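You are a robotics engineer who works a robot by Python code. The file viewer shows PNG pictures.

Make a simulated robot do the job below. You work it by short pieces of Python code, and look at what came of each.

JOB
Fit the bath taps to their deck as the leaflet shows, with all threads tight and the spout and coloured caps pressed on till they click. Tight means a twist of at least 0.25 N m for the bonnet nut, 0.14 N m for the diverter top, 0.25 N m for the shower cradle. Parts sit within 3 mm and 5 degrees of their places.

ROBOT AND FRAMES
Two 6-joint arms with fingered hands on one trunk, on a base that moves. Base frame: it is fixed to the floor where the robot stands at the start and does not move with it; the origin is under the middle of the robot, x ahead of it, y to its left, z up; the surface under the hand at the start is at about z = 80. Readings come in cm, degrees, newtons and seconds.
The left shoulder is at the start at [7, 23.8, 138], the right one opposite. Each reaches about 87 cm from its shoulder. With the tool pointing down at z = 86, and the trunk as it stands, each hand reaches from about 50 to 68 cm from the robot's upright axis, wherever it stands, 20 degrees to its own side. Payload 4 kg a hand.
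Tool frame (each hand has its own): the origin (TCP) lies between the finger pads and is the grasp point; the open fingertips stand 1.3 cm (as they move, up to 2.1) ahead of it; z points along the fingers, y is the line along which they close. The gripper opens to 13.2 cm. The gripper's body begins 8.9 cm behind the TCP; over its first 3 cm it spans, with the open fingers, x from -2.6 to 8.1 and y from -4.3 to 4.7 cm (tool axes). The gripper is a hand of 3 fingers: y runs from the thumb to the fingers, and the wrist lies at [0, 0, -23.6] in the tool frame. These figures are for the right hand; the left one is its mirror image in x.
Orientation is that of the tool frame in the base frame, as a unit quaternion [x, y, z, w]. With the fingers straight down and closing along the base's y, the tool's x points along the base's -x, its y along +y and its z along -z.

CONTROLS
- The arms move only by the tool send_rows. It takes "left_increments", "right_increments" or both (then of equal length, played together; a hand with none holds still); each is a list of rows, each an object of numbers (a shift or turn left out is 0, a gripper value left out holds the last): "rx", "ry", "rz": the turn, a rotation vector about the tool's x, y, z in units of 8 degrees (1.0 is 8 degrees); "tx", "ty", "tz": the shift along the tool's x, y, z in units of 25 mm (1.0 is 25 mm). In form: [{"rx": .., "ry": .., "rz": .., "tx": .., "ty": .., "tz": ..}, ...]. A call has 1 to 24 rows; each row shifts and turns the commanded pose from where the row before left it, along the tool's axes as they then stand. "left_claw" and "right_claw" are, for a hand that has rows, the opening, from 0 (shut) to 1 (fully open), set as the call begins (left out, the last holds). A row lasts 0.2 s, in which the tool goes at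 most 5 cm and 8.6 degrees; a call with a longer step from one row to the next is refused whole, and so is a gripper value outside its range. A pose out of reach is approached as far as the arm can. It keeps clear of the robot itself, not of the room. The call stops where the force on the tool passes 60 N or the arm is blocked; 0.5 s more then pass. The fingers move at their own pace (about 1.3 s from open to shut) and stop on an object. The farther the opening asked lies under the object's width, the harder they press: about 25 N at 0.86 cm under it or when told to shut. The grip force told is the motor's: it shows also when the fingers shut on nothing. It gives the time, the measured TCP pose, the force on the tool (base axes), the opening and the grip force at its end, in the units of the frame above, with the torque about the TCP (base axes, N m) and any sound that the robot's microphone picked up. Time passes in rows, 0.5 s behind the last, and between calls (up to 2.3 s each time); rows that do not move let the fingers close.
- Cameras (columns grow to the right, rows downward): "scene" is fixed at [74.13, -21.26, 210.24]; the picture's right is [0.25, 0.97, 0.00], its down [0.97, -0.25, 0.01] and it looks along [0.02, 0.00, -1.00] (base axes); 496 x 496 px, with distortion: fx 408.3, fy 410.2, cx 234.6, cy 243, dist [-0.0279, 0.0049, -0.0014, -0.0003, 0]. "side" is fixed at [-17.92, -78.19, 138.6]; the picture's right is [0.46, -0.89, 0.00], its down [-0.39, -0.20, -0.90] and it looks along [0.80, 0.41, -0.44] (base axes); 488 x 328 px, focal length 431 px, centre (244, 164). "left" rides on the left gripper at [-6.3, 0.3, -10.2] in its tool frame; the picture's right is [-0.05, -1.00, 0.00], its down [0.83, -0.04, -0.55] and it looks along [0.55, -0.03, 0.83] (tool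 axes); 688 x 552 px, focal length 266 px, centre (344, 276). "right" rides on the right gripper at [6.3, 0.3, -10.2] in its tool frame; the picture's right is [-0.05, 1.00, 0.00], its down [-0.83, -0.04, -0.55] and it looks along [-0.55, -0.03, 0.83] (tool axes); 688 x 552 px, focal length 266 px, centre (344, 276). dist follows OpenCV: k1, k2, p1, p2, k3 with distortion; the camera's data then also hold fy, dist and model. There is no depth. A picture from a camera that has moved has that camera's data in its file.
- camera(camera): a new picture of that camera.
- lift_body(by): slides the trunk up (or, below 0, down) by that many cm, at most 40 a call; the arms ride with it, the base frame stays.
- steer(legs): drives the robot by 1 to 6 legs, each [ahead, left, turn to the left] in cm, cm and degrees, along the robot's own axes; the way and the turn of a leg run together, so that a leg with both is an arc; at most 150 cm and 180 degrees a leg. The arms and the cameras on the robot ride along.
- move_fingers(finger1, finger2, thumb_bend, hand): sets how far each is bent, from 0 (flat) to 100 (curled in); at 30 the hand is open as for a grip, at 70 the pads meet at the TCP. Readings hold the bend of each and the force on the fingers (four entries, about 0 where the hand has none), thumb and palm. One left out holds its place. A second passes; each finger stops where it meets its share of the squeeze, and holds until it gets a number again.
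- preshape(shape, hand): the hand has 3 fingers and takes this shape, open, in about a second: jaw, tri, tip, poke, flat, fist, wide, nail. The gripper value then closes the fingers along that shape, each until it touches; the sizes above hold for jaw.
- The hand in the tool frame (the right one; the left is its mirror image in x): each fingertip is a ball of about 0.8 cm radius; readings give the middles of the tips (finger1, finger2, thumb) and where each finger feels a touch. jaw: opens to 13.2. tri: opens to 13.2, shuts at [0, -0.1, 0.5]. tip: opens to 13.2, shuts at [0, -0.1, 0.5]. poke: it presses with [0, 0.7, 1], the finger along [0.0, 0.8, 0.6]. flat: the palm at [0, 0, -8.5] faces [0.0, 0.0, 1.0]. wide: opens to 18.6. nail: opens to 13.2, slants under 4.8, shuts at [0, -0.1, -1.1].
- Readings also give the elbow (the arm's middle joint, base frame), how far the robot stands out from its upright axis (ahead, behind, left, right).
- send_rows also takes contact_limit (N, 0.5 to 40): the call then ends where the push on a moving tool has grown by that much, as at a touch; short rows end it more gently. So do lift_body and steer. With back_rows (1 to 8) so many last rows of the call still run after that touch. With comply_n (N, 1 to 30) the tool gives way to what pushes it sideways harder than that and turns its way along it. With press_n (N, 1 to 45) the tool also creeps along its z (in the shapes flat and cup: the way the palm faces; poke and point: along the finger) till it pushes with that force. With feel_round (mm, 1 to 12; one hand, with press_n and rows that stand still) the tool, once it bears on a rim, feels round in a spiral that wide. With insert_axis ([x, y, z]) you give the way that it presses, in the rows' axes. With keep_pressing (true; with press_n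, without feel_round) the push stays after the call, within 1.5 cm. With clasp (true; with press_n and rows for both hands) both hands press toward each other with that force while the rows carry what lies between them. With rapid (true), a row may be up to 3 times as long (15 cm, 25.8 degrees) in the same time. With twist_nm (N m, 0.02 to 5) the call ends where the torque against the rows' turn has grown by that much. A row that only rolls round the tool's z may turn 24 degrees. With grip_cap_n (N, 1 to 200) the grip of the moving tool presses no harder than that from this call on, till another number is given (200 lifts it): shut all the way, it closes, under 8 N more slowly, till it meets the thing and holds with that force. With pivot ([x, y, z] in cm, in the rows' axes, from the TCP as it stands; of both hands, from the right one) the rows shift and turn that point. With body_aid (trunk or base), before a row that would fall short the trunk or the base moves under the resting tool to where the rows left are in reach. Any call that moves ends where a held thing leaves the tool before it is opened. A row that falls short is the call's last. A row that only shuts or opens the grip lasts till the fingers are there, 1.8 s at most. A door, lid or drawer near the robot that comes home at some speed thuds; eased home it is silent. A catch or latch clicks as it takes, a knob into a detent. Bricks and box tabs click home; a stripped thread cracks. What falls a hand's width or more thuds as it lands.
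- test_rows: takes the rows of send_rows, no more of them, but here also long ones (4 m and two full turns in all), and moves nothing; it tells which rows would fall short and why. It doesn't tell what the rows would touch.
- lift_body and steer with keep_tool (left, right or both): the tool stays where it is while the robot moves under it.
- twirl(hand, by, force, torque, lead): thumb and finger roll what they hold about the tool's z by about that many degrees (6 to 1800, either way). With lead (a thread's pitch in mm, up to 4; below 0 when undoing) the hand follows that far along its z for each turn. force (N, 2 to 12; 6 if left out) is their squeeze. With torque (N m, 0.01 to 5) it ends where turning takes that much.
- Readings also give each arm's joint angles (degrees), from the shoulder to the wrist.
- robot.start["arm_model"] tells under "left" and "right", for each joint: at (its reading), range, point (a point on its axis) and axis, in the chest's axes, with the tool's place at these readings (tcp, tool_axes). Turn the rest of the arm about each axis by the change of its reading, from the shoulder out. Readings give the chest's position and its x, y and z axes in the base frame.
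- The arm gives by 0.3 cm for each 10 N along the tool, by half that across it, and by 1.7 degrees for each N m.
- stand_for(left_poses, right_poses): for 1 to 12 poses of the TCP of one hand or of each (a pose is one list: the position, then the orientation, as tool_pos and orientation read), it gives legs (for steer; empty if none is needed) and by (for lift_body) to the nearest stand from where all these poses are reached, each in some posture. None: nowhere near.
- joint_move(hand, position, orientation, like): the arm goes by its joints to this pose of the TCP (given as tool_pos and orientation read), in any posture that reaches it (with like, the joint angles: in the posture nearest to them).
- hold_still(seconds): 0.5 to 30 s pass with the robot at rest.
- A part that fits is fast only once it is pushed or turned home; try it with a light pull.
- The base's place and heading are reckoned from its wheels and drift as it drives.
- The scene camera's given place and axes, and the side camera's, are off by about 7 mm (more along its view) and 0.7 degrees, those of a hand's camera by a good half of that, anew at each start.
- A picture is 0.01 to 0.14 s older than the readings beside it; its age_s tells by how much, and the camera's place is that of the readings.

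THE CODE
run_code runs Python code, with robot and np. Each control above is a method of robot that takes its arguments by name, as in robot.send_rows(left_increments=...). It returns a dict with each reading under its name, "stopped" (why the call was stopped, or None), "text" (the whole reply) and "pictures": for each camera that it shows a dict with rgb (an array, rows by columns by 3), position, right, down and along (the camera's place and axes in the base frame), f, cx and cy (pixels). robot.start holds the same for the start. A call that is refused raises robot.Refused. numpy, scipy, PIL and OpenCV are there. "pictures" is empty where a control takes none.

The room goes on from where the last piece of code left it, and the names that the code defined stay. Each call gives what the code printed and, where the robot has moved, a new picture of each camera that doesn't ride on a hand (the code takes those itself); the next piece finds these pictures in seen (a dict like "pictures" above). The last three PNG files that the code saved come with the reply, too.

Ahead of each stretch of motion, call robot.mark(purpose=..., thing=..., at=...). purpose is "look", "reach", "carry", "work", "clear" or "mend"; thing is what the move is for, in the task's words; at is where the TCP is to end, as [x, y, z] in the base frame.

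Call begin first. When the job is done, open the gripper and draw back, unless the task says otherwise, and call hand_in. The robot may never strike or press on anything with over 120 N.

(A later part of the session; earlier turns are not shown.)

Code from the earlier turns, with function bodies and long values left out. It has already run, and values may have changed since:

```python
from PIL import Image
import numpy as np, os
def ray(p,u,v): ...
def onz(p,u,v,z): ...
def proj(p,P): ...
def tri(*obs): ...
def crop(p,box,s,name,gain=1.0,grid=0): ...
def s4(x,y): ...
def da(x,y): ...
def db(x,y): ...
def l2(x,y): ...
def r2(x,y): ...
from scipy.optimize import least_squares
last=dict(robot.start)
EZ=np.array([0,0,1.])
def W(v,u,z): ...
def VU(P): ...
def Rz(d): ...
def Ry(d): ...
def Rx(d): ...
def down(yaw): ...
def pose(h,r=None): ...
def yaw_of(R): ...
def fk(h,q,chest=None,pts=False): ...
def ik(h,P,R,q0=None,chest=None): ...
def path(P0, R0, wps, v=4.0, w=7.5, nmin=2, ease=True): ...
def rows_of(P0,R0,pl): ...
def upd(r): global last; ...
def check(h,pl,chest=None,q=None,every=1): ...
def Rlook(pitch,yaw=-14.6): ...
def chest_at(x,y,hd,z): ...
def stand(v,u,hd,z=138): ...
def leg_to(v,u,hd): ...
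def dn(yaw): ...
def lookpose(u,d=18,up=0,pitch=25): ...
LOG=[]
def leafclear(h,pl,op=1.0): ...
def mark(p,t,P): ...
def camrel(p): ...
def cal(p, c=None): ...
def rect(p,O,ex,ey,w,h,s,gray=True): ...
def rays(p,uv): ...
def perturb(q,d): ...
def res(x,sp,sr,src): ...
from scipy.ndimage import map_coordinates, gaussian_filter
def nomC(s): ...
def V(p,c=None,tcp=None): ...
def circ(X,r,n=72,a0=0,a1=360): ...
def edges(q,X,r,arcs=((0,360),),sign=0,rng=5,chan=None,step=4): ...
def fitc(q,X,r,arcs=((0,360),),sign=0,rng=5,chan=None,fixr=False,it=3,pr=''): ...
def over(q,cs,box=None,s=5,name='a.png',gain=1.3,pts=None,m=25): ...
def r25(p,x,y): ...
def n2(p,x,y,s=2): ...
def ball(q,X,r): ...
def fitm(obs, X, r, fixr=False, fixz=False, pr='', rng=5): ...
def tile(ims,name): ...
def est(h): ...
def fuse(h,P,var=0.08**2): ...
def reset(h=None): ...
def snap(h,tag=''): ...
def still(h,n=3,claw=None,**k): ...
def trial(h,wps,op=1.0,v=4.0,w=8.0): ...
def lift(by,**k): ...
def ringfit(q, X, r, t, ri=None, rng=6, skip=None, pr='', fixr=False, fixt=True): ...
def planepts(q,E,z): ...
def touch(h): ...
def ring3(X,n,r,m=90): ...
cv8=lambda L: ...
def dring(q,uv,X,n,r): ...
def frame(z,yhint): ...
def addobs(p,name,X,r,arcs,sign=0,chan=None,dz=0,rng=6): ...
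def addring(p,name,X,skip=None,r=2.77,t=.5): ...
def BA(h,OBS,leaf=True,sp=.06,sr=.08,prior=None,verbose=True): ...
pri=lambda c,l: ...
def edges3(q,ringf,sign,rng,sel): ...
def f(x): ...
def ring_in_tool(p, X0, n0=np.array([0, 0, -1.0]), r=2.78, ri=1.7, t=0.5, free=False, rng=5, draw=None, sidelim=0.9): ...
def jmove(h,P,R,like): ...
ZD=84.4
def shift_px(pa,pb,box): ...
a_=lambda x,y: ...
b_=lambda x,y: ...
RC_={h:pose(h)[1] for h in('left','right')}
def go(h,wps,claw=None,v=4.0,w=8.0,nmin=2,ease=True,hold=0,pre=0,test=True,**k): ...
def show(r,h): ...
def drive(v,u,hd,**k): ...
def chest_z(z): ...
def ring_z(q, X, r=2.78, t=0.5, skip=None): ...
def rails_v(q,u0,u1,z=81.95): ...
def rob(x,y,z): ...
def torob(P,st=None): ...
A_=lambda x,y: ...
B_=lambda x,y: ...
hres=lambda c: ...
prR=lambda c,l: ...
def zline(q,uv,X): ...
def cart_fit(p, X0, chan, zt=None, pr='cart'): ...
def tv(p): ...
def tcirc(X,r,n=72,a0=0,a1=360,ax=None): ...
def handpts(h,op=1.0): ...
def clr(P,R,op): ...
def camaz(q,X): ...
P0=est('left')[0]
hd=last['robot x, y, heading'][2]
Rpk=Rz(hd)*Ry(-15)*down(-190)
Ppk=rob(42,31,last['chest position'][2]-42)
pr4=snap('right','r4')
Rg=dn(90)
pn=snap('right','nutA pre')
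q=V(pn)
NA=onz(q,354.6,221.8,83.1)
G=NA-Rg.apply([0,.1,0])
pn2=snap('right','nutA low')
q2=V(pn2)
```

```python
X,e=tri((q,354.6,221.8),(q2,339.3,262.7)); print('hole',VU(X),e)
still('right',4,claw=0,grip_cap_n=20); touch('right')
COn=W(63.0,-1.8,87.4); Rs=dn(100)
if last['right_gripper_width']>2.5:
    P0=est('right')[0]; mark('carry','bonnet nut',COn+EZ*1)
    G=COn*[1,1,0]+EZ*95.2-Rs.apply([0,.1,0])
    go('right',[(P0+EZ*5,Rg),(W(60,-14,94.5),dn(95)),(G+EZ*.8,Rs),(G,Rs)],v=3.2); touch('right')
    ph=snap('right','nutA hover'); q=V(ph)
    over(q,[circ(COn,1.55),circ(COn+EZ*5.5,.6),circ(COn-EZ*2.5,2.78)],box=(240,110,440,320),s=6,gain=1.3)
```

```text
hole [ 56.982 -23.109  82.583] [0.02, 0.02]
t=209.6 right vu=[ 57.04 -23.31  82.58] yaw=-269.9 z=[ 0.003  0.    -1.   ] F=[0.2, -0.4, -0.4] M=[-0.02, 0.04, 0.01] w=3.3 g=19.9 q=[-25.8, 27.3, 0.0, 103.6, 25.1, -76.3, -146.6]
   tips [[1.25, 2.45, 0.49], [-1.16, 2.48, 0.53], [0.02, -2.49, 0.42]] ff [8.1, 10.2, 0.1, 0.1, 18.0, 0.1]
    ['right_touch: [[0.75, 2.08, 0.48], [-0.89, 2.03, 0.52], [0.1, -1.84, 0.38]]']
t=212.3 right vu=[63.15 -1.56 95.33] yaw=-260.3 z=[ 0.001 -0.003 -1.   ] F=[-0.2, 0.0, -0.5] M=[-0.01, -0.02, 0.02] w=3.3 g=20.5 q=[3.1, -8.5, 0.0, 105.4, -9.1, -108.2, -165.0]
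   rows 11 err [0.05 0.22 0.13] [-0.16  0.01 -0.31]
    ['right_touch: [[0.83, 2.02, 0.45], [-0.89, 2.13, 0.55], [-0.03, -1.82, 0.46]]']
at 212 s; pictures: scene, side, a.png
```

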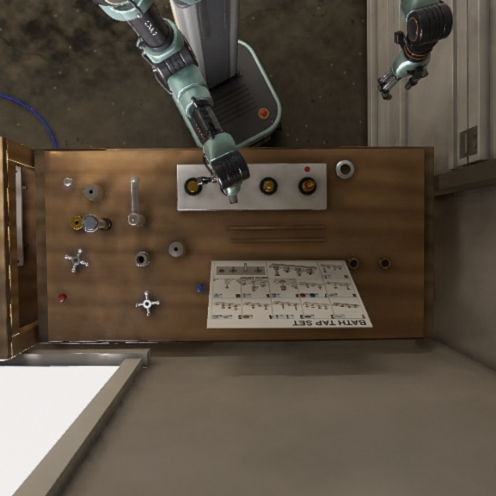

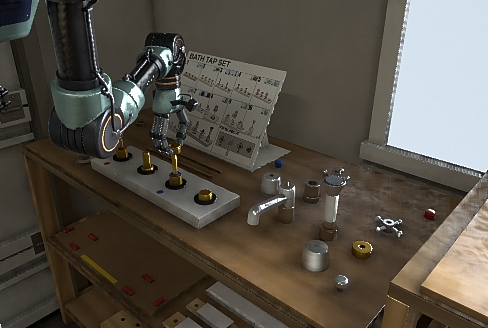

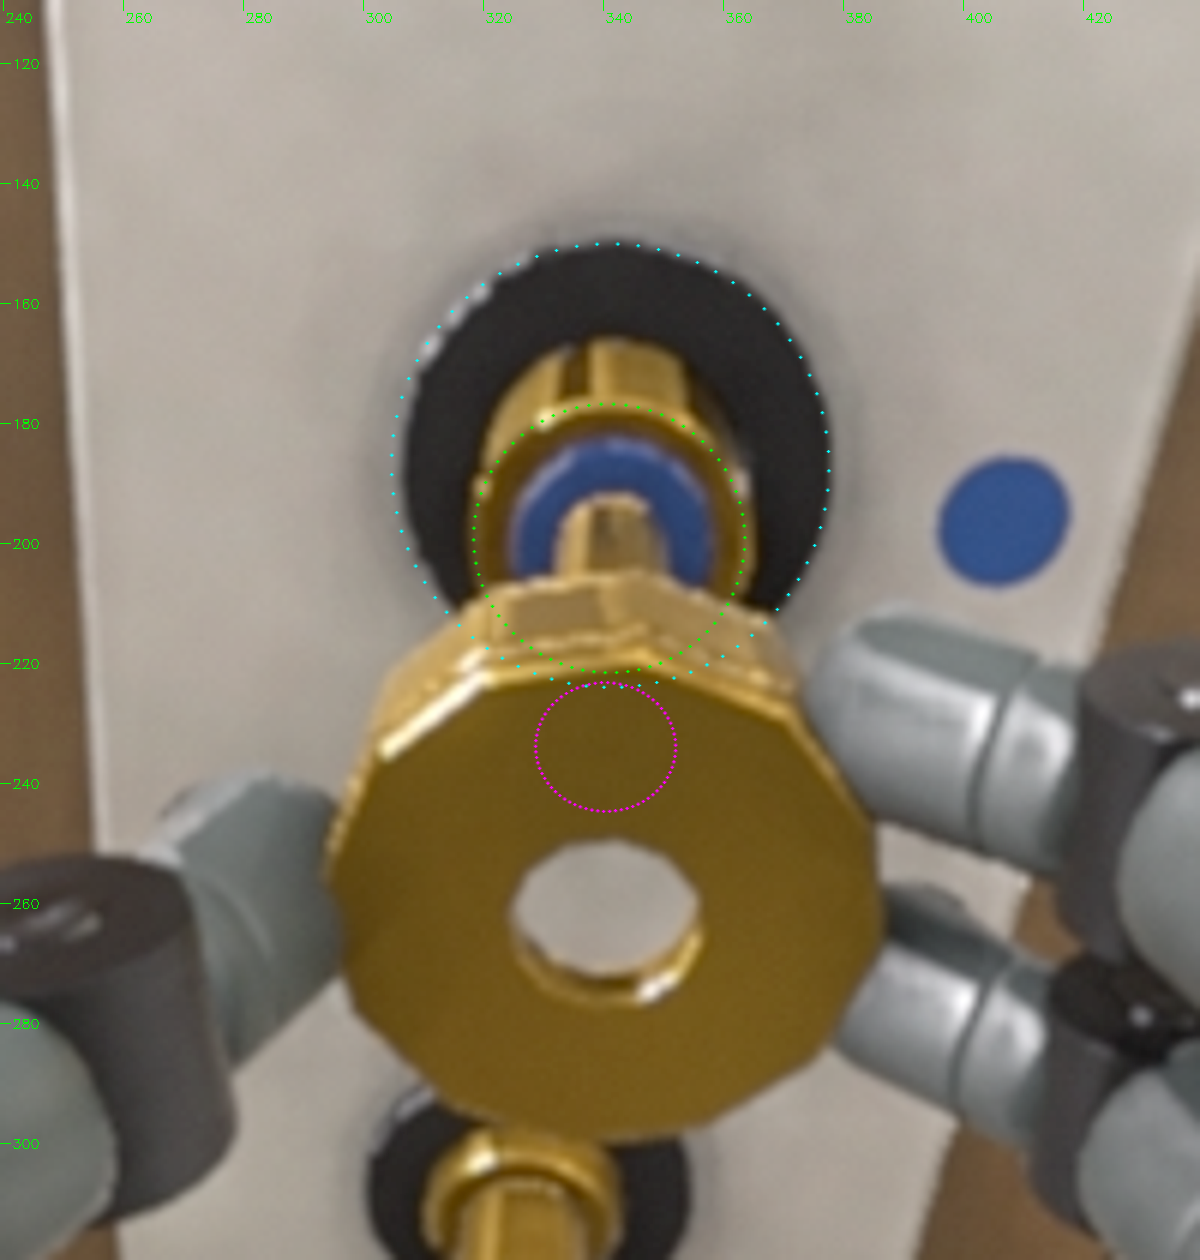

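```python
import inspect
print(pose('right'))
```

```text
(array([ 60.71, -17.46,  95.33]), Rotation.from_matrix(array([[-0.086, -0.996, -0.   ],
                            [-0.996,  0.086, -0.003],
                            [ 0.003, -0.   , -1.   ]])))
at 212 s; pictures: none, as the robot has not moved
```

```python
ph=snap('right','nutA hover'); q=V(ph)
print(VU(est('right')[0]), COn, VU(COn))
crop(ph,(240,150,450,380),4,'a.png',1.4,20)
Image.fromarray(ph['rgb']).save('b.png')
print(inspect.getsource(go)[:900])
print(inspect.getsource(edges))
```

```text
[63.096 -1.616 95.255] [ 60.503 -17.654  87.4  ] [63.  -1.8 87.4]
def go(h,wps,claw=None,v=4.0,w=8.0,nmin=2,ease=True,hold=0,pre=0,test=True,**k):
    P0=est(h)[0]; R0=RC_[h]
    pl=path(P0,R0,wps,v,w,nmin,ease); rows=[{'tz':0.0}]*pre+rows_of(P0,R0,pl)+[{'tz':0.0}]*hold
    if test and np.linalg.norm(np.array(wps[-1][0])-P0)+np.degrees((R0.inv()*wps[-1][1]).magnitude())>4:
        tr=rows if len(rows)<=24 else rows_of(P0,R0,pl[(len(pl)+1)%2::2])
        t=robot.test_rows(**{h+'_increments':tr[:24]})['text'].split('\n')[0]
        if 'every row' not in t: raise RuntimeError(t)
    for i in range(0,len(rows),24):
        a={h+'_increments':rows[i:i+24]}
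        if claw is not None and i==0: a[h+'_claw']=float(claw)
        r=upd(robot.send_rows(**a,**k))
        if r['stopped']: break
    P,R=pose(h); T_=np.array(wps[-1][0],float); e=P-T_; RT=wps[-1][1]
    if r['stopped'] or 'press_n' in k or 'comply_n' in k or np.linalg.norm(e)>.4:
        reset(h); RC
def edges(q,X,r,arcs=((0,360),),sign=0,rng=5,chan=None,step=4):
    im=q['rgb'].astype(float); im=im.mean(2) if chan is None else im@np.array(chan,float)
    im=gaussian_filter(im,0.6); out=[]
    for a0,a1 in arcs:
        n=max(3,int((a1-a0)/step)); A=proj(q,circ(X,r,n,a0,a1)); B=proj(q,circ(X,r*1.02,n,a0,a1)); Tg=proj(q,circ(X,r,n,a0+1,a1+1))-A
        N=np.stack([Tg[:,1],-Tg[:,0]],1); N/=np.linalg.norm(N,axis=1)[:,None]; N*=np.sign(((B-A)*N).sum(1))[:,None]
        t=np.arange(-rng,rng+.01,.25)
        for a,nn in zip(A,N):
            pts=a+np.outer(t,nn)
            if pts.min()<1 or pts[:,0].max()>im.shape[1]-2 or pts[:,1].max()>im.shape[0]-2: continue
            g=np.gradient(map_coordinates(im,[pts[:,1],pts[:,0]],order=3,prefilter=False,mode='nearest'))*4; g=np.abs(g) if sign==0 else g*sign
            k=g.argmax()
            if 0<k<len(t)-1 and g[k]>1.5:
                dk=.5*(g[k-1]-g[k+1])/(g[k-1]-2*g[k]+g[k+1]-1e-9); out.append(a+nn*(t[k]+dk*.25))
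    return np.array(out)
at 212 s; pictures: a.png, b.png
```

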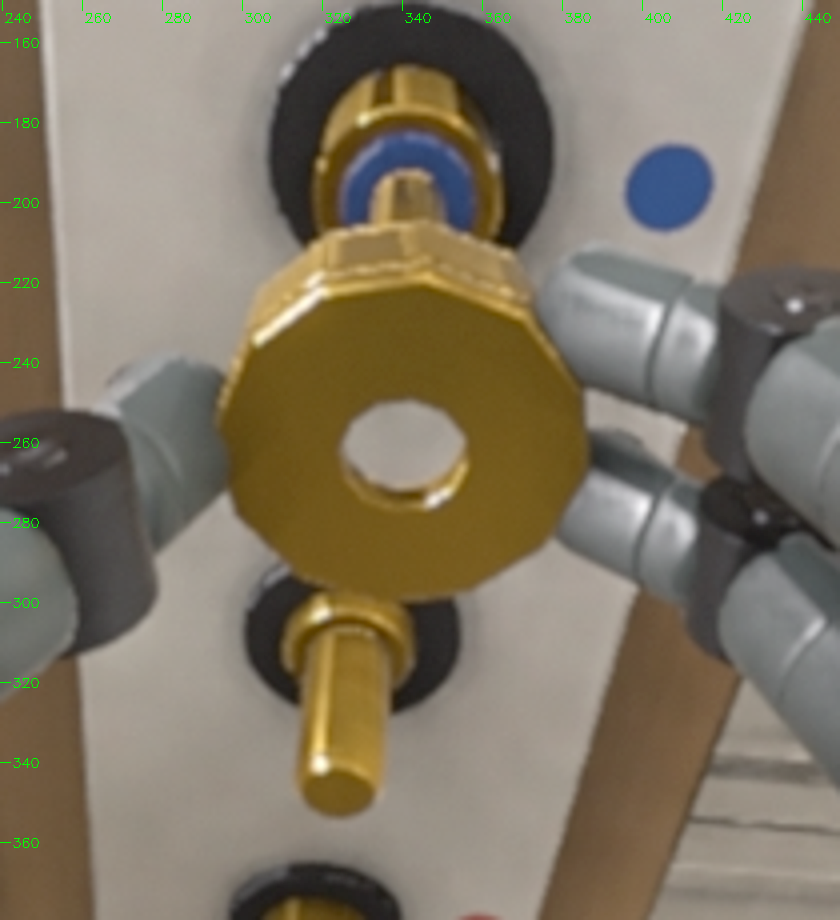

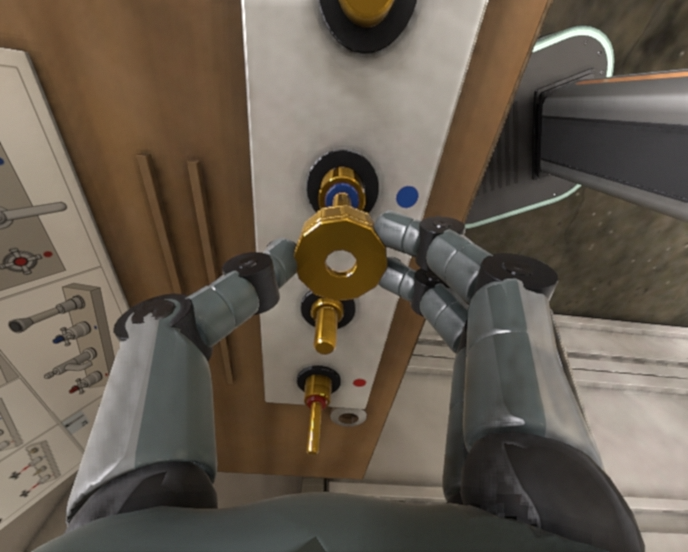

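```python
a=camaz(q,COn); print('camaz',a)
Xw,rw=ringfit(q,W(63.0,-1.8,84.9),2.7,0.5,skip=[(a+180,60)],pr='washer')
Xp,rp=fitm([(q,[(a-100,a-50),(a+50,a+100)],0)],COn,1.6,fixz=True,fixr=True,pr='post',rng=3)
Xb,rb=fitm([(q,[(a-100,a+100)],-1,[-1,0,1])],W(63.0,-1.8,87.75),1.1,fixz=True,pr='blue',rng=4)
Xd,rd=fitm([(q,[(0,360)],-1,[-1,0,1])],onz(q,407,196,84.4),.88,fixz=True,pr='dot',rng=4)
# nut in tool
t=tv(ph)
def tplane(t,u,v,z):
    o,d=ray(t,u,v); return o+d*(z-o[2])/d[2]
for z in(-.5,-.25,0,.25):
    print(z,'hole c',tplane(t,340.6,262.7,z).round(2),'L',tplane(t,325,262,z).round(2),'R',tplane(t,356.3,263,z).round(2),'top',tplane(t,340.6,249,z).round(2),'bot',tplane(t,340.6,276.6,z).round(2))
print(ph['tips'], (est('right')[1].inv().apply(ph['tips']-est('right')[0])).round(2))
over(q,[circ(Xw,rw),circ(Xp,1.6),circ(Xb,rb),circ(Xb,.6),circ(Xd,rd)],box=(290,140,430,240),s=7)
```

```text
camaz -84.23688445265924
washer vu [62.9  -1.79 84.9 ] r 2.748 inl 53 / 54 rms 0.027
post vu [63.   -2.05 87.4 ] r 1.6 inl 22 / 24 rms 0.029
blue vu [62.97 -1.98 87.75] r 1.11 inl 50 / 50 rms 0.013
dot vu [57.75 -1.76 84.4 ] r 0.849 inl 90 / 90 rms 0.004
-0.5 hole c [ 0.17  0.15 -0.5 ] L [ 0.24 -0.5  -0.5 ] R [ 0.12  0.82 -0.5 ] top [ 0.82  0.19 -0.5 ] bot [-0.54  0.12 -0.5 ]
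-0.25 hole c [ 0.02  0.14 -0.25] L [ 0.09 -0.53 -0.25] R [-0.03  0.83 -0.25] top [ 0.69  0.18 -0.25] bot [-0.71  0.11 -0.25]
0 hole c [-0.13  0.14  0.  ] L [-0.06 -0.56  0.  ] R [-0.18  0.83  0.  ] top [0.56 0.17 0.  ] bot [-0.88  0.1   0.  ]
0.25 hole c [-0.28  0.13  0.25] L [-0.21 -0.58  0.25] R [-0.33  0.84  0.25] top [0.43 0.16 0.25] bot [-1.05  0.09  0.25]
[[ 1.25  2.45  0.49]
 [-1.16  2.48  0.53]
 [ 0.02 -2.49  0.42]] [[-15.03  60.9   94.72]
 [-14.85  63.31  94.68]
 [-10.    61.7   94.8 ]]
at 212 s; pictures: a.png
```

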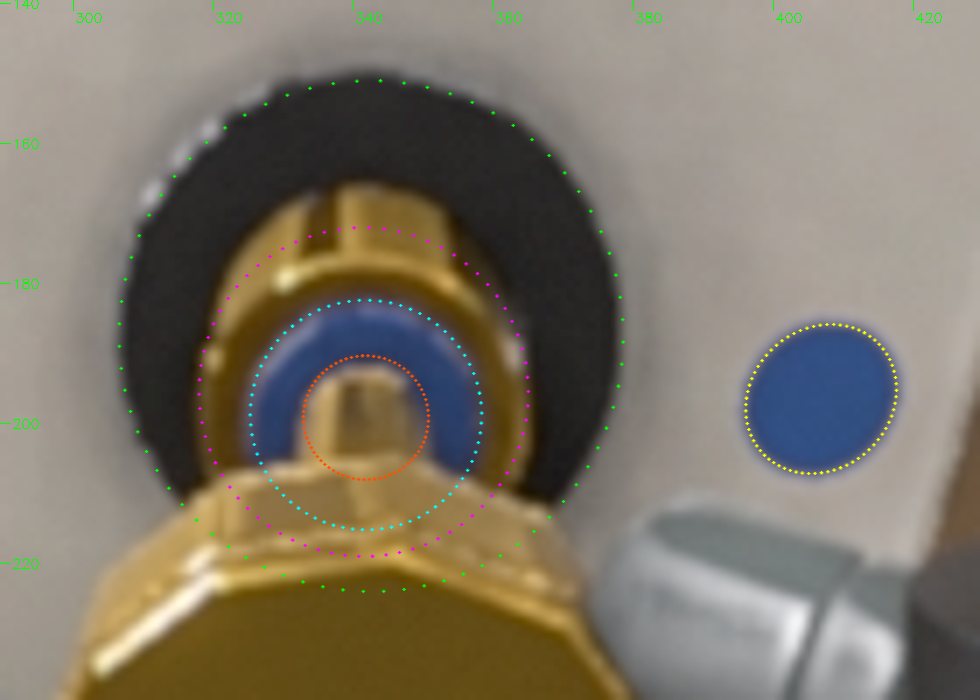

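```python
Rs=dn(100); noff=np.array([0.03,0.14,0])
COn=W(62.96,-1.76,87.4)
def tcp_for(X,R,off,z):
    P=np.array(X,float)-R.apply(off); P[2]=z; return P
mark('carry','bonnet nut',tcp_for(COn,Rs,noff,88.8))
r=go('right',[(tcp_for(COn,Rs,noff,94.0),Rs),(tcp_for(COn,Rs,noff,89.6),Rs)],v=0.5,contact_limit=4)
ph=snap('right','nutA lowered'); q=V(ph)
crop(ph,(240,150,450,380),4,'a.png',1.4,20)
```

```text
t=215.2 right vu=[63.25 -1.83 89.38] yaw=-260.3 z=[ 0.001 -0.003 -1.   ] F=[-0.8, -0.2, -0.7] M=[0.01, 0.0, -0.01] w=3.3 g=19.8 q=[1.5, -6.8, 0.0, 96.9, -7.1, -98.3, -163.4]
   rows 13 err [ 0.16 -0.13 -0.22] [-0.16  0.01 -0.31]
at 215 s; pictures: scene, side, a.png
```

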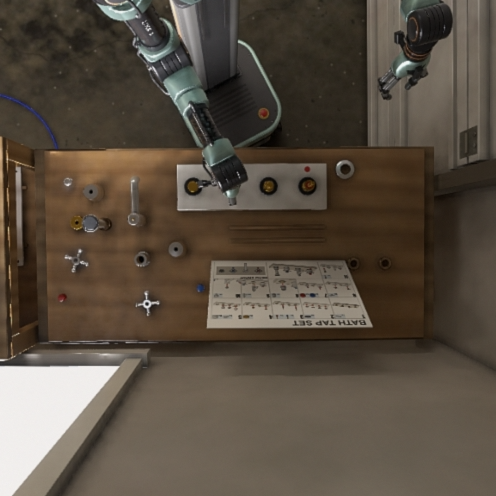

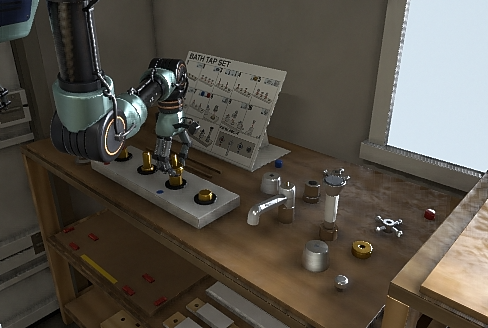

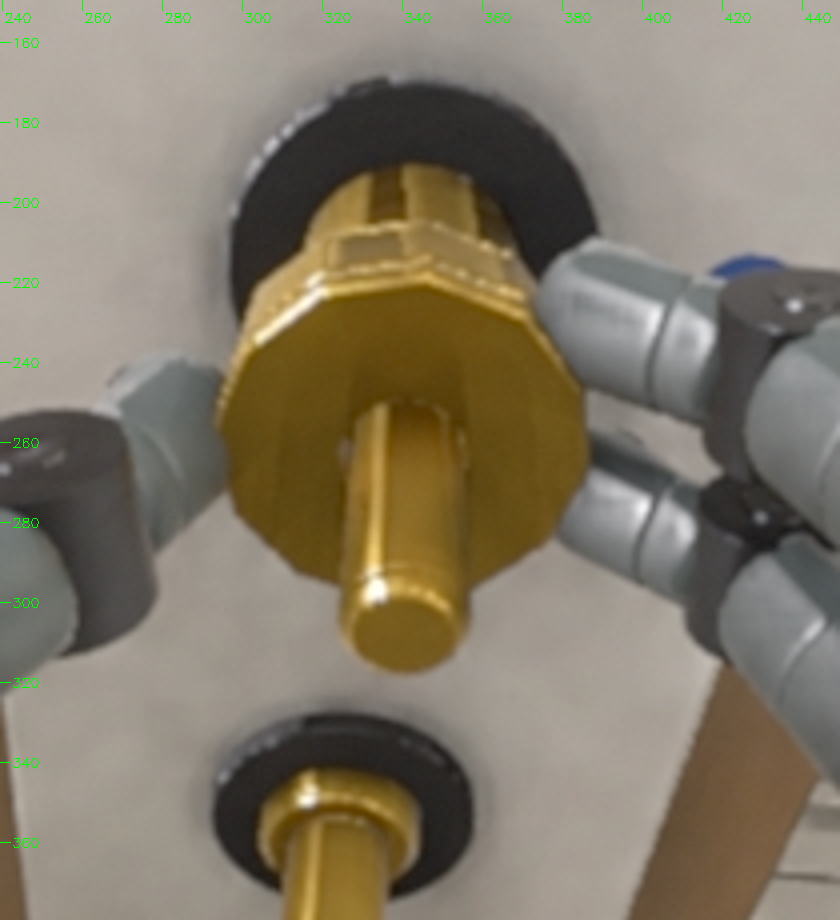

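```python
P=est('right')[0]; print(VU(P))
r=go('right',[(P-EZ*(P[2]-87.4),RC_['right'])],v=0.25,contact_limit=4,ease=False)
ph=snap('right','nutA on post'); q=V(ph)
crop(ph,(240,150,450,380),4,'a.png',1.4,20)
```

```text
[63.173 -1.827 89.492]
t=217.1 right vu=[63.2  -1.79 88.63] yaw=-260.3 z=[ 0.001 -0.003 -1.   ] F=[-1.2, -0.8, -1.9] M=[-0.03, -0.03, -0.02] w=3.34 g=19.5 q=[1.5, -6.6, 0.0, 95.3, -6.9, -96.8, -163.2]
    stopped in row 7 (right hand): the force on the tool changed by as much as was asked; the commanded pose now lies on the row's line, as far along as the tool got
   rows 9 err [0.03 0.04 1.23] [-0.11  0.   -0.22]
at 217 s; pictures: scene, side, a.png
```

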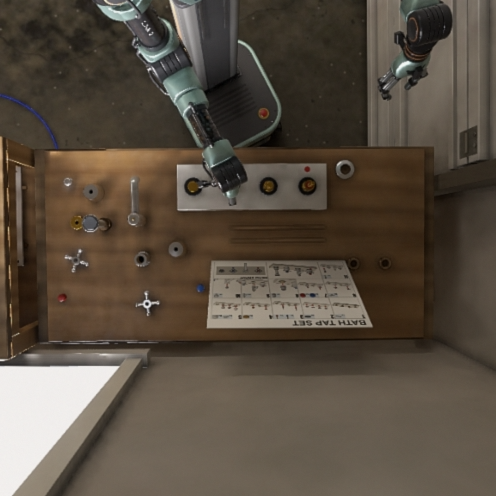

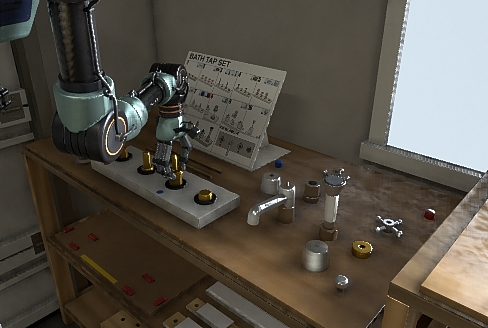

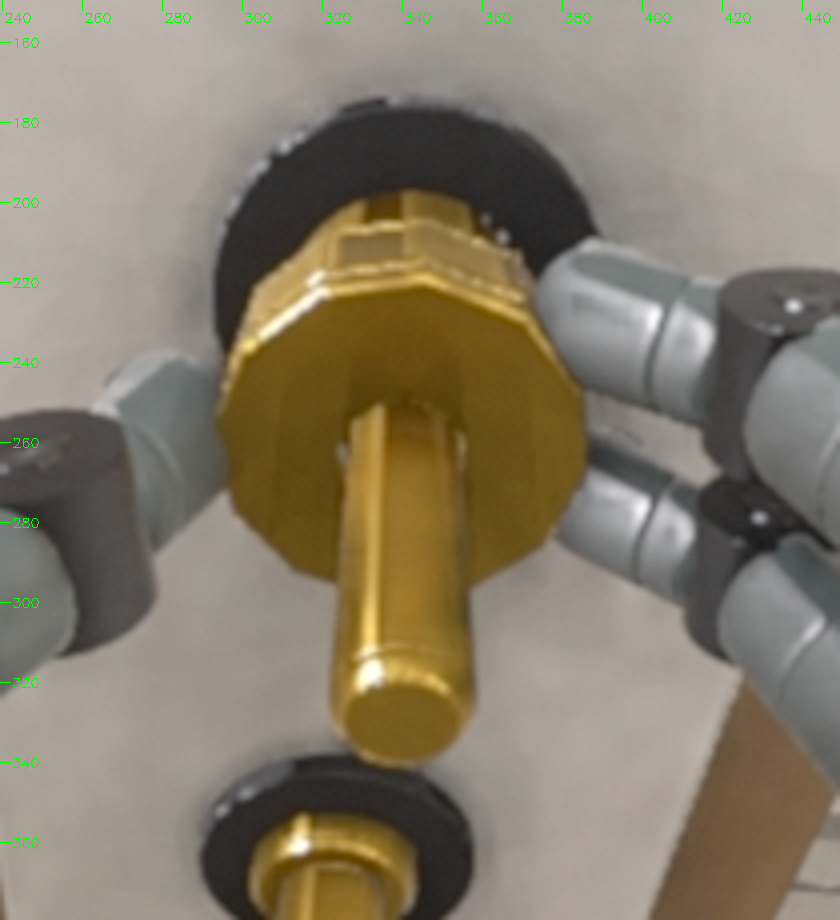

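```python
t=tv(ph)
print('stem top in tool',tplane(t,340,329.5,-(92.9-88.63)).round(2))
P,R=est('right'); print('post in tool',R.inv().apply(COn-P).round(2))
def screw(h,degs,piv,twist,press=4,**k):
    rows=[{'rz':d/8.} for d in degs]
    q0=last[h+'_joint angles'][6]
    kw=dict(pivot=[float(x) for x in piv],twist_nm=twist,**k)
    if press: kw['press_n']=press
    r=upd(robot.send_rows(**{h+'_increments':rows},**kw)); reset(h); RC_[h]=pose(h)[1]
    show(r,h); print('   turned',round(r[h+'_joint angles'][6]-q0,1),'ff',r[h+'_finger forces']); return r
mark('work','bonnet nut',P-EZ*.3)
r=screw('right',[10,16]+[20]*8+[16,12]+[9]*12,[0.02,0.1,0],0.3)
ph=snap('right','nutA screwed'); q=V(ph)
crop(ph,(240,150,450,380),4,'a.png',1.4,20)
```

```text
stem top in tool [ 0.03  0.15 -4.27]
post in tool [-0.13  0.19  1.22]
t=222.6 right vu=[63.15 -1.78 88.33] yaw=-222.2 z=[-0.003 -0.005 -1.   ] F=[-1.8, -0.9, 2.6] M=[-0.05, 0.02, 0.01] w=3.34 g=19.2 q=[1.8, -6.5, 0.0, 94.3, -6.6, -96.3, 158.8]
   turned 322.0 ff [11.5, 11.6, 0.1, 0.1, 17.9, 0.1]
at 223 s; pictures: scene, side, a.png
```

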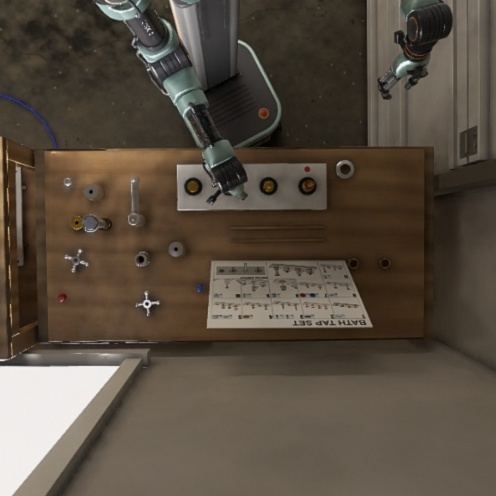

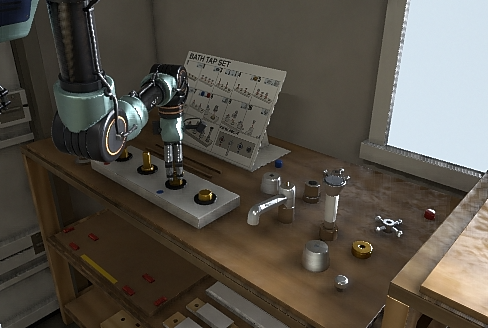

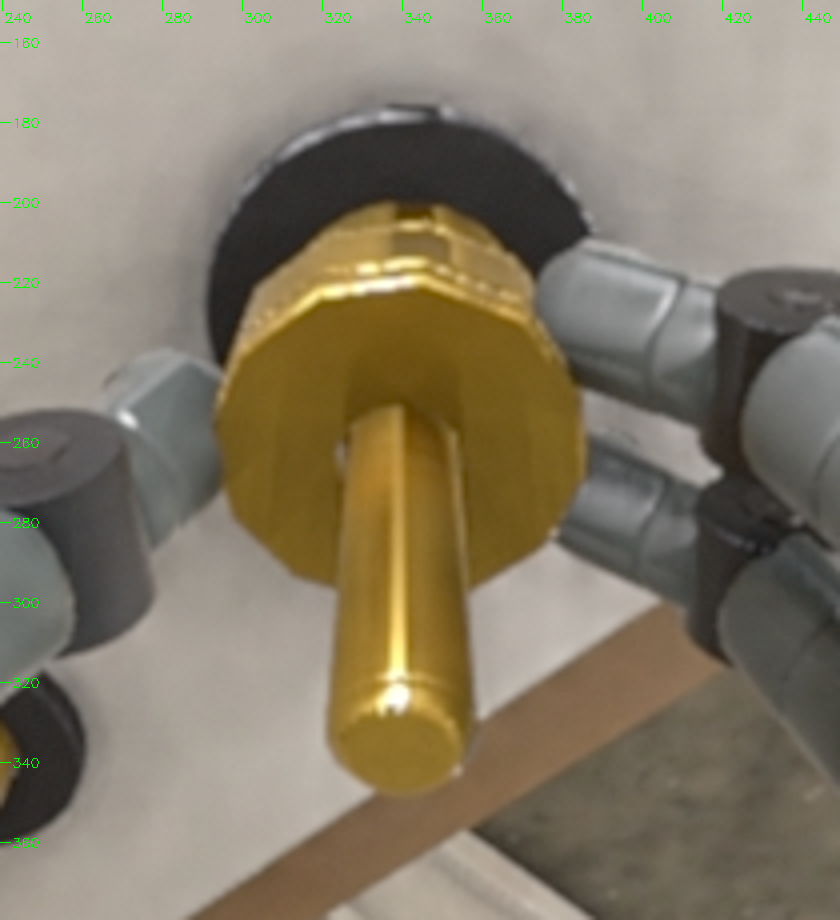

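```python
def rewind(h,deg,piv,openw,cap=20,dz=0):
    n=int(np.ceil(deg/23.5))+1; wts=np.ones(n); wts[0]=wts[-1]=.5; d=deg*wts/wts.sum()
    rows=[{'tz':0.0}]+[{'rz':-x/8.,'tz':dz/2.5/n} for x in d] if dz else [{'tz':0.0}]+[{'rz':-x/8.} for x in d]
    r=upd(robot.send_rows(**{h+'_increments':rows,h+'_claw':openw/13.2},pivot=[float(x) for x in piv],grip_cap_n=max(cap,20))); reset(h); RC_[h]=pose(h)[1]; show(r,h)
    return r
piv=[0.02,0.1,0]
r=rewind('right',300,piv,5.4)
ph=snap('right','nutA rewound'); a1=crop(ph,(240,150,450,380),3,None,1.4,20)
r=still('right',1,claw=0,grip_cap_n=20)
ph=snap('right','nutA regrip'); a2=crop(ph,(240,150,450,380),3,None,1.4,20)
tile([a1,a2],'a.png')
```

```text
t=227.7 right vu=[63.26 -1.67 88.09] yaw=78.0 z=[-0.003 -0.003 -1.   ] F=[0.2, 0.2, -0.5] M=[0.02, -0.03, -0.01] w=5.4 g=0.0 q=[1.8, -6.4, 0.0, 94.1, -6.5, -95.9, -141.3]
t=229.4 right vu=[63.23 -1.65 88.05] yaw=77.7 z=[-0.003 -0.003 -1.   ] F=[-0.7, 1.7, -0.5] M=[-0.05, -0.01, 0.07] w=3.42 g=14.1 q=[1.8, -6.4, 0.0, 94.0, -6.5, -95.9, -141.1]
   tips [[1.27, 2.64, 0.54], [-1.18, 2.52, 0.54], [0.06, -2.46, 0.4]] ff [6.8, 6.5, 0.1, 0.0, 12.1, 0.0]
at 229 s; pictures: scene, side, a.png
```

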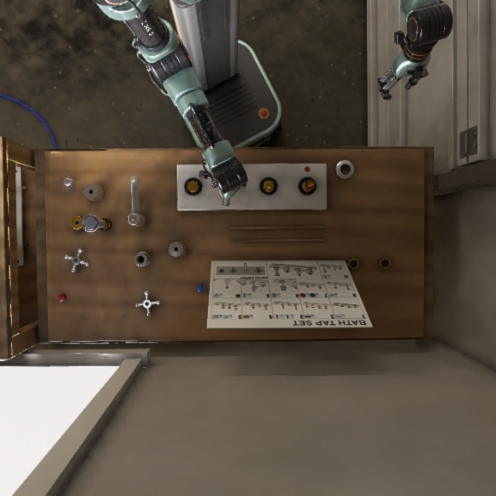

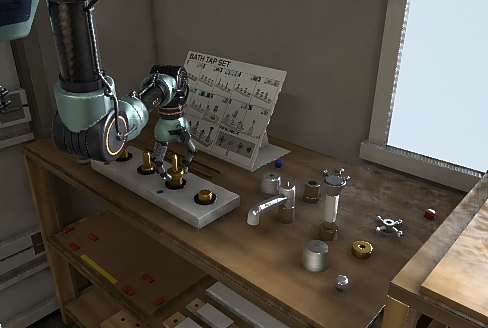

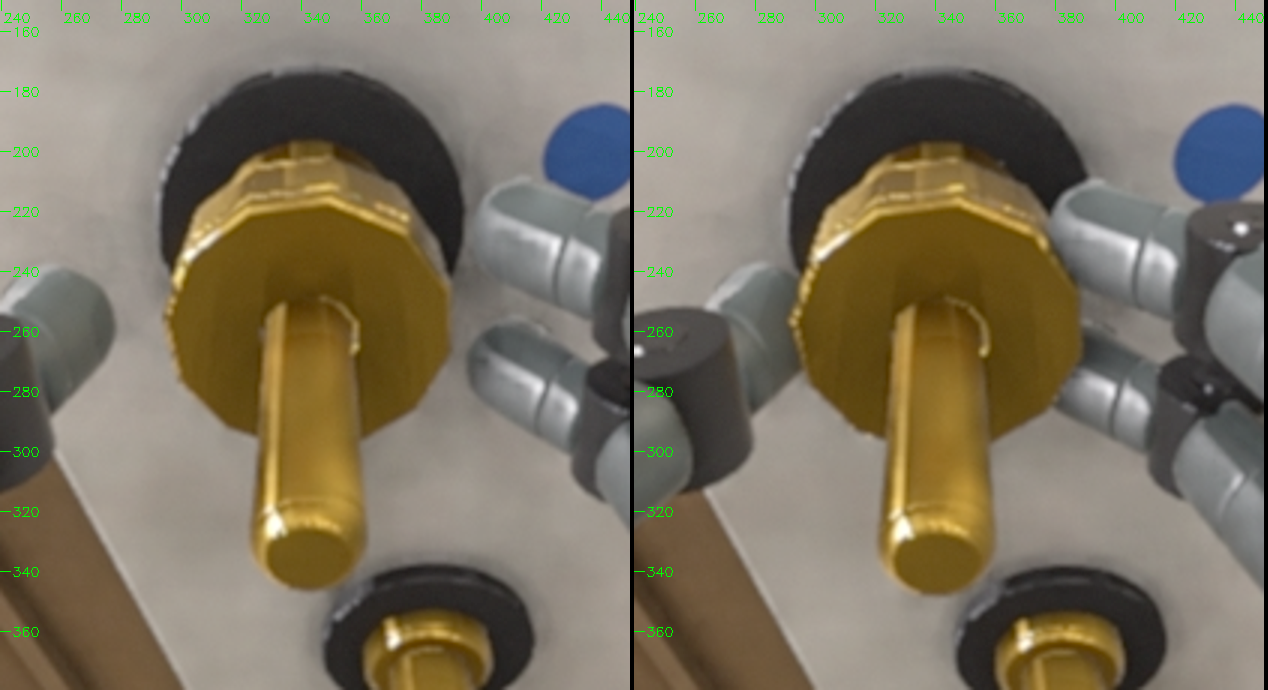

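```python
t=tv(ph); ax=tplane(t,342,336.5,-(92.9-88.07)); print(ax.round(2))
piv=[ax[0],ax[1],0]
r=screw('right',[6,10]+[13]*22,piv,0.3)
ph=snap('right','nutA screwed 2'); q=V(ph)
crop(ph,(240,150,450,380),4,'a.png',1.4,20)
```

```text
[ 0.31  0.23 -4.83]
t=234.7 right vu=[63.09 -1.57 87.8 ] yaw=-224.2 z=[ 0.001 -0.004 -1.   ] F=[-0.6, -0.4, 5.1] M=[-0.01, -0.02, 0.05] w=3.42 g=20.3 q=[1.5, -6.7, 0.0, 93.8, -6.8, -95.3, 160.8]
   turned 301.9 ff [10.2, 10.3, 0.0, 0.1, 18.9, 0.0]
at 235 s; pictures: scene, side, a.png
```

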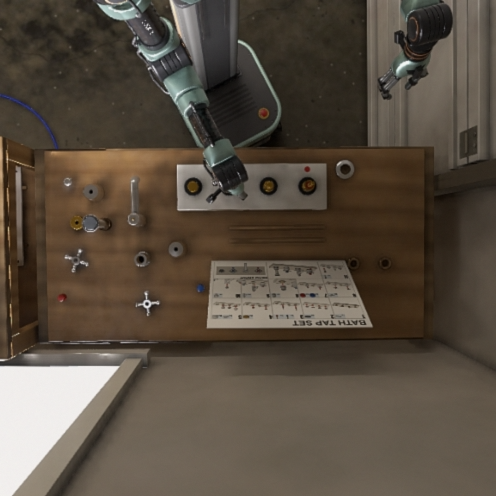

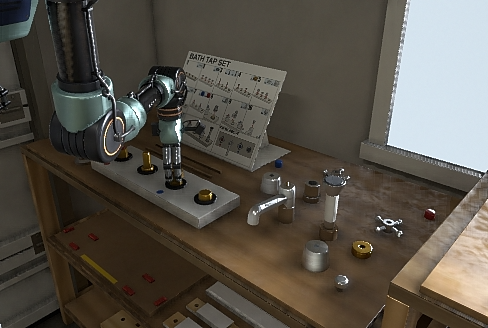

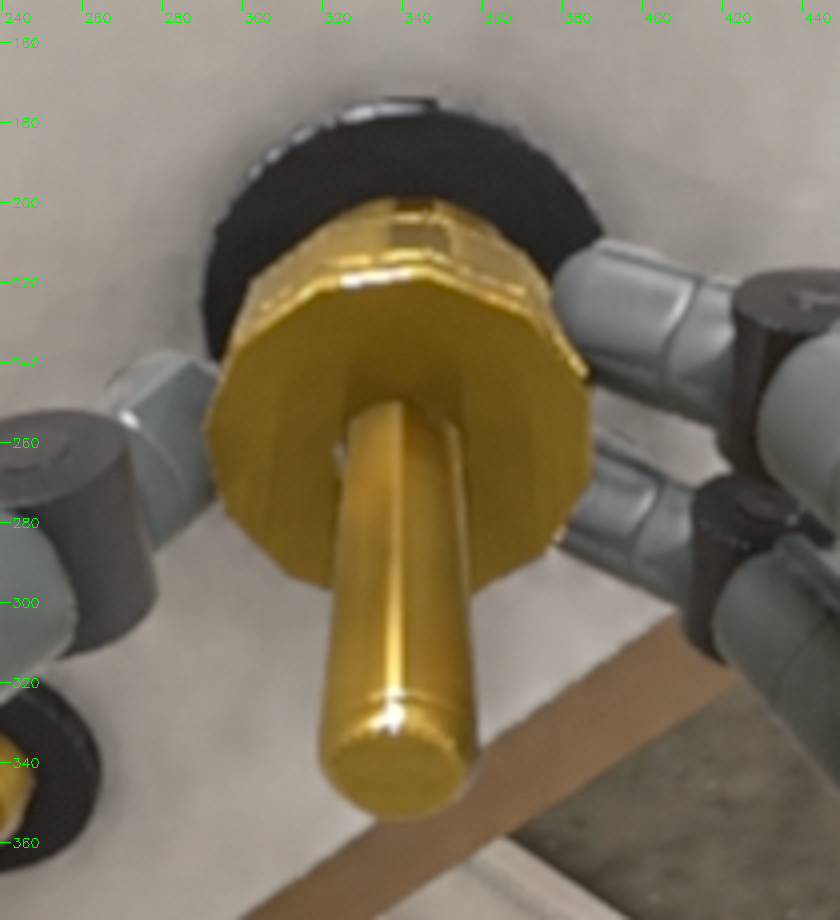

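```python
def poly(X,R,a0,n=12,m=6):
    a=np.radians(a0+np.arange(n+1)*360/n); C=np.stack([np.cos(a),np.sin(a),0*a],1)*R+X
    return np.vstack([C[i]+(C[i+1]-C[i])*s for i in range(n) for s in np.linspace(0,1,m,endpoint=False)])
ims=[]
for p in LOG[-7:]:
    t=tv(p); im=gaussian_filter(p['rgb'].astype(float)@np.array([1,0.3,-1.3]),.6)
    # stem-top: lowest point and width
    col=im[300:375,338:343].mean(1); g=np.gradient(col); k=g.argmin()+300
    w=[]
    for row in (254,258,262):
        l=im[row,283:305]; gl=np.gradient(l); i=gl.argmax(); a=i+283+.5*(gl[i-1]-gl[i+1])/(gl[i-1]-2*gl[i]+gl[i+1])
        l=im[row,376:398]; gl=-np.gradient(l); i=gl.argmax(); b=i+376+.5*(gl[i-1]-gl[i+1])/(gl[i-1]-2*gl[i]+gl[i+1])
        w.append((round(a,1),round(b,1),round(b-a,1)))
    print(p['tag'],VU(p['tcp'][0]).round(2),k,w)
```

```text
nutA hover [63.1  -1.62 95.26] 319 [(np.float64(293.3), np.float64(385.0), np.float64(91.7)), (np.float64(294.3), np.float64(386.1), np.float64(91.7)), (np.float64(296.2), np.float64(386.5), np.float64(90.3))]
nutA lowered [63.17 -1.83 89.49] 318 [(np.float64(293.2), np.float64(385.5), np.float64(92.2)), (np.float64(294.3), np.float64(386.0), np.float64(91.7)), (np.float64(296.1), np.float64(386.7), np.float64(90.5))]
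nutA on post [63.17 -1.85 88.62] 341 [(np.float64(293.7), np.float64(385.1), np.float64(91.5)), (np.float64(294.1), np.float64(385.6), np.float64(91.5)), (np.float64(295.7), np.float64(386.2), np.float64(90.4))]
nutA screwed [63.14 -1.8  88.27] 322 [(np.float64(293.2), np.float64(385.2), np.float64(92.1)), (np.float64(293.4), np.float64(386.0), np.float64(92.5)), (np.float64(294.6), np.float64(386.2), np.float64(91.6))]
nutA rewound [63.28 -1.74 88.09] 325 [(np.float64(294.5), np.float64(389.7), np.float64(95.2)), (np.float64(294.2), np.float64(389.7), np.float64(95.5)), (np.float64(294.9), np.float64(389.5), np.float64(94.7))]
nutA regrip [63.28 -1.76 88.08] 327 [(np.float64(291.9), np.float64(387.9), np.float64(95.9)), (np.float64(291.4), np.float64(388.1), np.float64(96.7)), (np.float64(292.7), np.float64(388.6), np.float64(95.8))]
nutA screwed 2 [63.06 -1.61 87.82] 321 [(np.float64(290.9), np.float64(387.3), np.float64(96.3)), (np.float64(290.5), np.float64(387.4), np.float64(96.9)), (np.float64(291.5), np.float64(387.8), np.float64(96.3))]
at 235 s; pictures: none, as the robot has not moved
```

```python
def fitpoly(t,x0,R,fixR=True,chan=(1,.3,-1.3),arcs=((50,130),(230,310),(130,160),(200,230)),n=12):
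    im=gaussian_filter(t['rgb'].astype(float)@np.array(chan),.6)
    x=np.array(x0,float)
    for rng in (5,3,2):
        E=[]
        for a0,a1 in arcs:
            for a in np.radians(np.arange(a0,a1,3)):
                d=np.array([np.cos(a),np.sin(a),0]); A,B=proj(t,np.array([x[:3]+d*R*.98,x[:3]+d*R*1.05])); nn=(B-A)/np.linalg.norm(B-A)
                s=np.arange(-rng,rng+.01,.25); pts=A+np.outer(s,nn); g=-np.gradient(map_coordinates(im,[pts[:,1],pts[:,0]],order=1)); k=g.argmax()
                if 0<k<len(s)-1 and g[k]>1: E.append(pts[k])
        E=np.array(E)
        def f(y):
            Q=np.array([tplane(t,u,v,y[2]) for u,v in E])[:,:2]-y[:2]; an=np.arctan2(Q[:,1],Q[:,0])-np.radians(y[3]); w=2*np.pi/n
            return np.linalg.norm(Q,axis=1)*np.cos((an%w)-w/2)-R*np.cos(w/2)
        best=min([least_squares(f,np.r_[x[:3],a_],loss='cauchy',f_scale=.03) for a_ in (0,10,20)],key=lambda s:s.cost); x=best.x
    return x,np.sqrt(np.median(best.fun**2)),E
ims=[]
for p in LOG[-7:]:
    t=tv(p); x,e,E=fitpoly(t,[0.05,.14,-.4,0],2.05)
    print(p['tag'],'tcp z',p['tcp'][0][2].round(2),'nut',x.round(2),'e',e.round(3),'nut top z',(p['tcp'][0][2]-x[2]).round(2))
    ims.append(over(t,[poly(x[:3],2.05,x[3])],box=(280,190,400,365),s=3,name=None))
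tile(ims[2:],'a.png')
```

```text
nutA hover tcp z 95.26 nut [ 0.07  0.11 -0.31  7.18] e 0.013 nut top z 95.57
nutA lowered tcp z 89.49 nut [ 0.09  0.12 -0.3   7.27] e 0.011 nut top z 89.8
nutA on post tcp z 88.62 nut [ 0.03  0.12 -0.25  9.38] e 0.011 nut top z 88.87
nutA screwed tcp z 88.27 nut [ 0.13  0.1  -0.41  8.96] e 0.011 nut top z 88.68
nutA rewound tcp z 88.09 nut [ 0.27  0.22 -0.54 10.32] e 0.01 nut top z 88.63
nutA regrip tcp z 88.08 nut [ 0.29  0.17 -0.62 10.18] e 0.013 nut top z 88.69
nutA screwed 2 tcp z 87.82 nut [ 0.35  0.14 -0.75  9.5 ] e 0.011 nut top z 88.57
at 235 s; pictures: a.png
```

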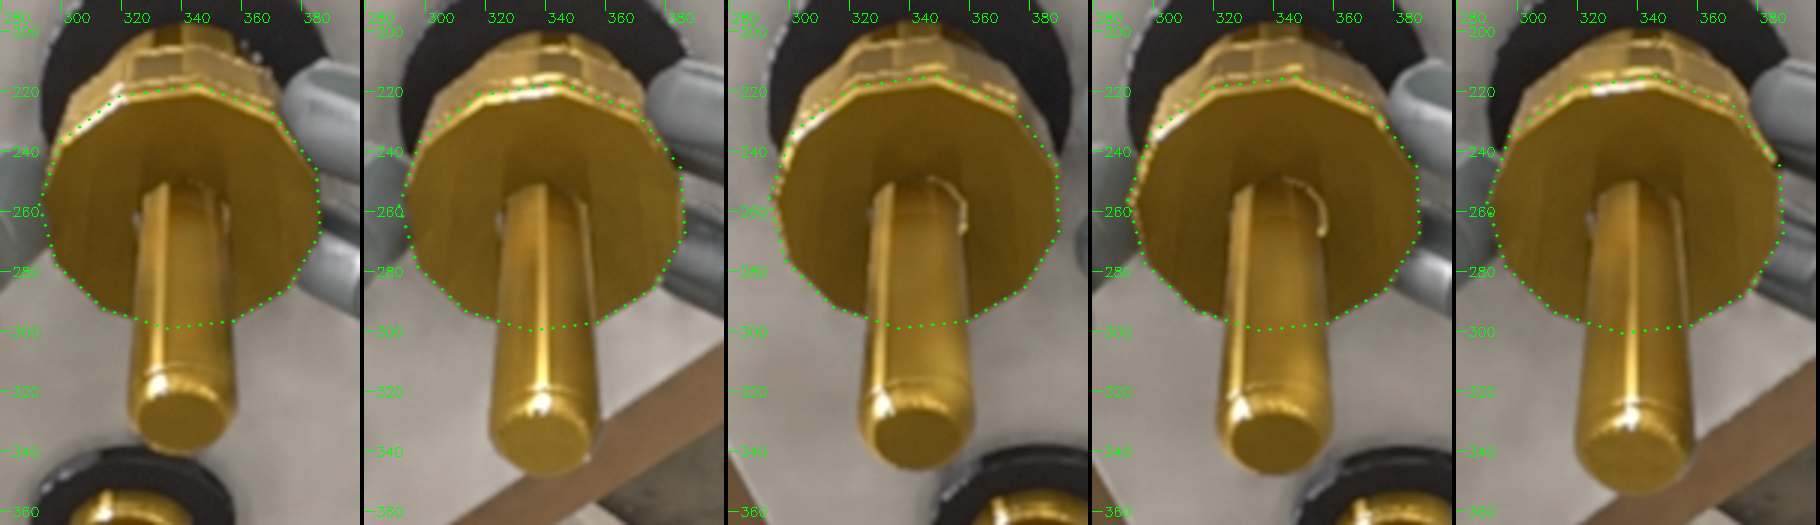

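```python
def rewind(h,deg,piv,openw,shift=(0,0,0),cap=20):
    n=int(np.ceil(deg/23.5))+1; wts=np.ones(n); wts[0]=wts[-1]=.5; d=deg*wts/wts.sum()
    s=np.array(shift)/2.5
    rows=[{'tz':0.0}]+[{'rz':-x/8.} for x in d]+[{'tx':float(s[0]),'ty':float(s[1]),'tz':float(s[2])}]
    r=upd(robot.send_rows(**{h+'_increments':rows,h+'_claw':openw/13.2},pivot=[float(x) for x in piv],grip_cap_n=max(cap,20))); reset(h); RC_[h]=pose(h)[1]; show(r,h)
    return r
r=rewind('right',322,[.33,.14,0],5.4,shift=(.28,0,-.55))
ph=snap('right','nutA rewound 2'); t=tv(ph); x,e,E=fitpoly(t,[0.05,.14,-.3,0],2.05); print(x.round(2),e, (ph['tcp'][0][2]-x[2]).round(2))
over(t,[poly(x[:3],2.05,x[3])],box=(250,170,430,365),s=3,name='a.png')
```

```text
t=240.1 right vu=[63.28 -1.88 88.24] yaw=-261.9 z=[ 0.001 -0.003 -1.   ] F=[0.2, 0.0, 0.2] M=[-0.01, 0.01, -0.01] w=5.41 g=0.1 q=[1.5, -6.4, 0.0, 94.7, -6.5, -96.1, -161.7]
[ 0.08  0.19 -0.31  3.26] 0.012401469428075256 88.63
at 240 s; pictures: scene, side, a.png
```

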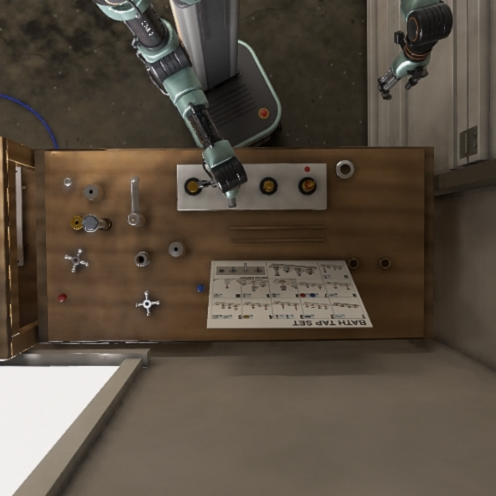

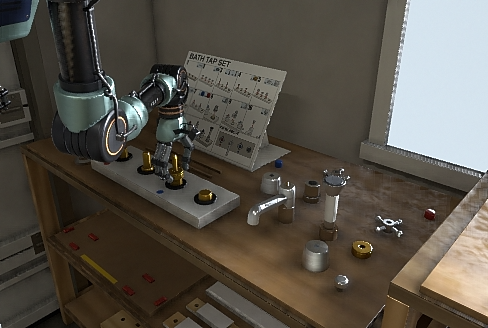

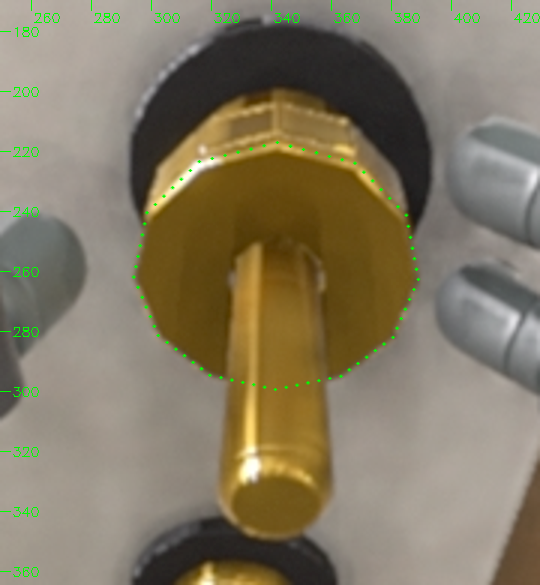

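```python
r=still('right',1,claw=0,grip_cap_n=20)
r=screw('right',[6,10]+[14]*22,[0.08,0.16,0],0.3,press=2)
ph=snap('right','nutA screwed 3'); t=tv(ph); x,e,E=fitpoly(t,[0.05,.14,-.3,0],2.05); print(x.round(2),e, (ph['tcp'][0][2]-x[2]).round(2))
over(t,[poly(x[:3],2.05,x[3])],box=(250,170,430,365),s=3,name='a.png')
```

```text
t=241.8 right vu=[63.1  -1.97 88.3 ] yaw=-262.0 z=[-0.002 -0.003 -1.   ] F=[0.2, 0.8, -0.2] M=[-0.01, 0.04, 0.06] w=3.55 g=20.0 q=[1.5, -6.4, 0.0, 94.6, -6.5, -96.1, -161.6]
   tips [[1.16, 2.47, 0.5], [-1.23, 2.43, 0.47], [0.02, -2.5, 0.33]] ff [9.1, 9.9, 0.0, 0.0, 17.6, 0.0]
t=247.0 right vu=[63.14 -1.81 88.08] yaw=-226.3 z=[ 0.003 -0.003 -1.   ] F=[0.1, 0.4, 2.8] M=[0.01, -0.01, 0.03] w=3.43 g=20.3 q=[1.4, -6.5, 0.0, 94.4, -6.8, -95.6, 162.8]
   turned 324.4 ff [9.0, 10.9, 0.0, 0.1, 18.7, 0.0]
[ 0.11  0.07 -0.36  4.01] 0.012292450551227407 88.44
at 247 s; pictures: scene, side, a.png
```

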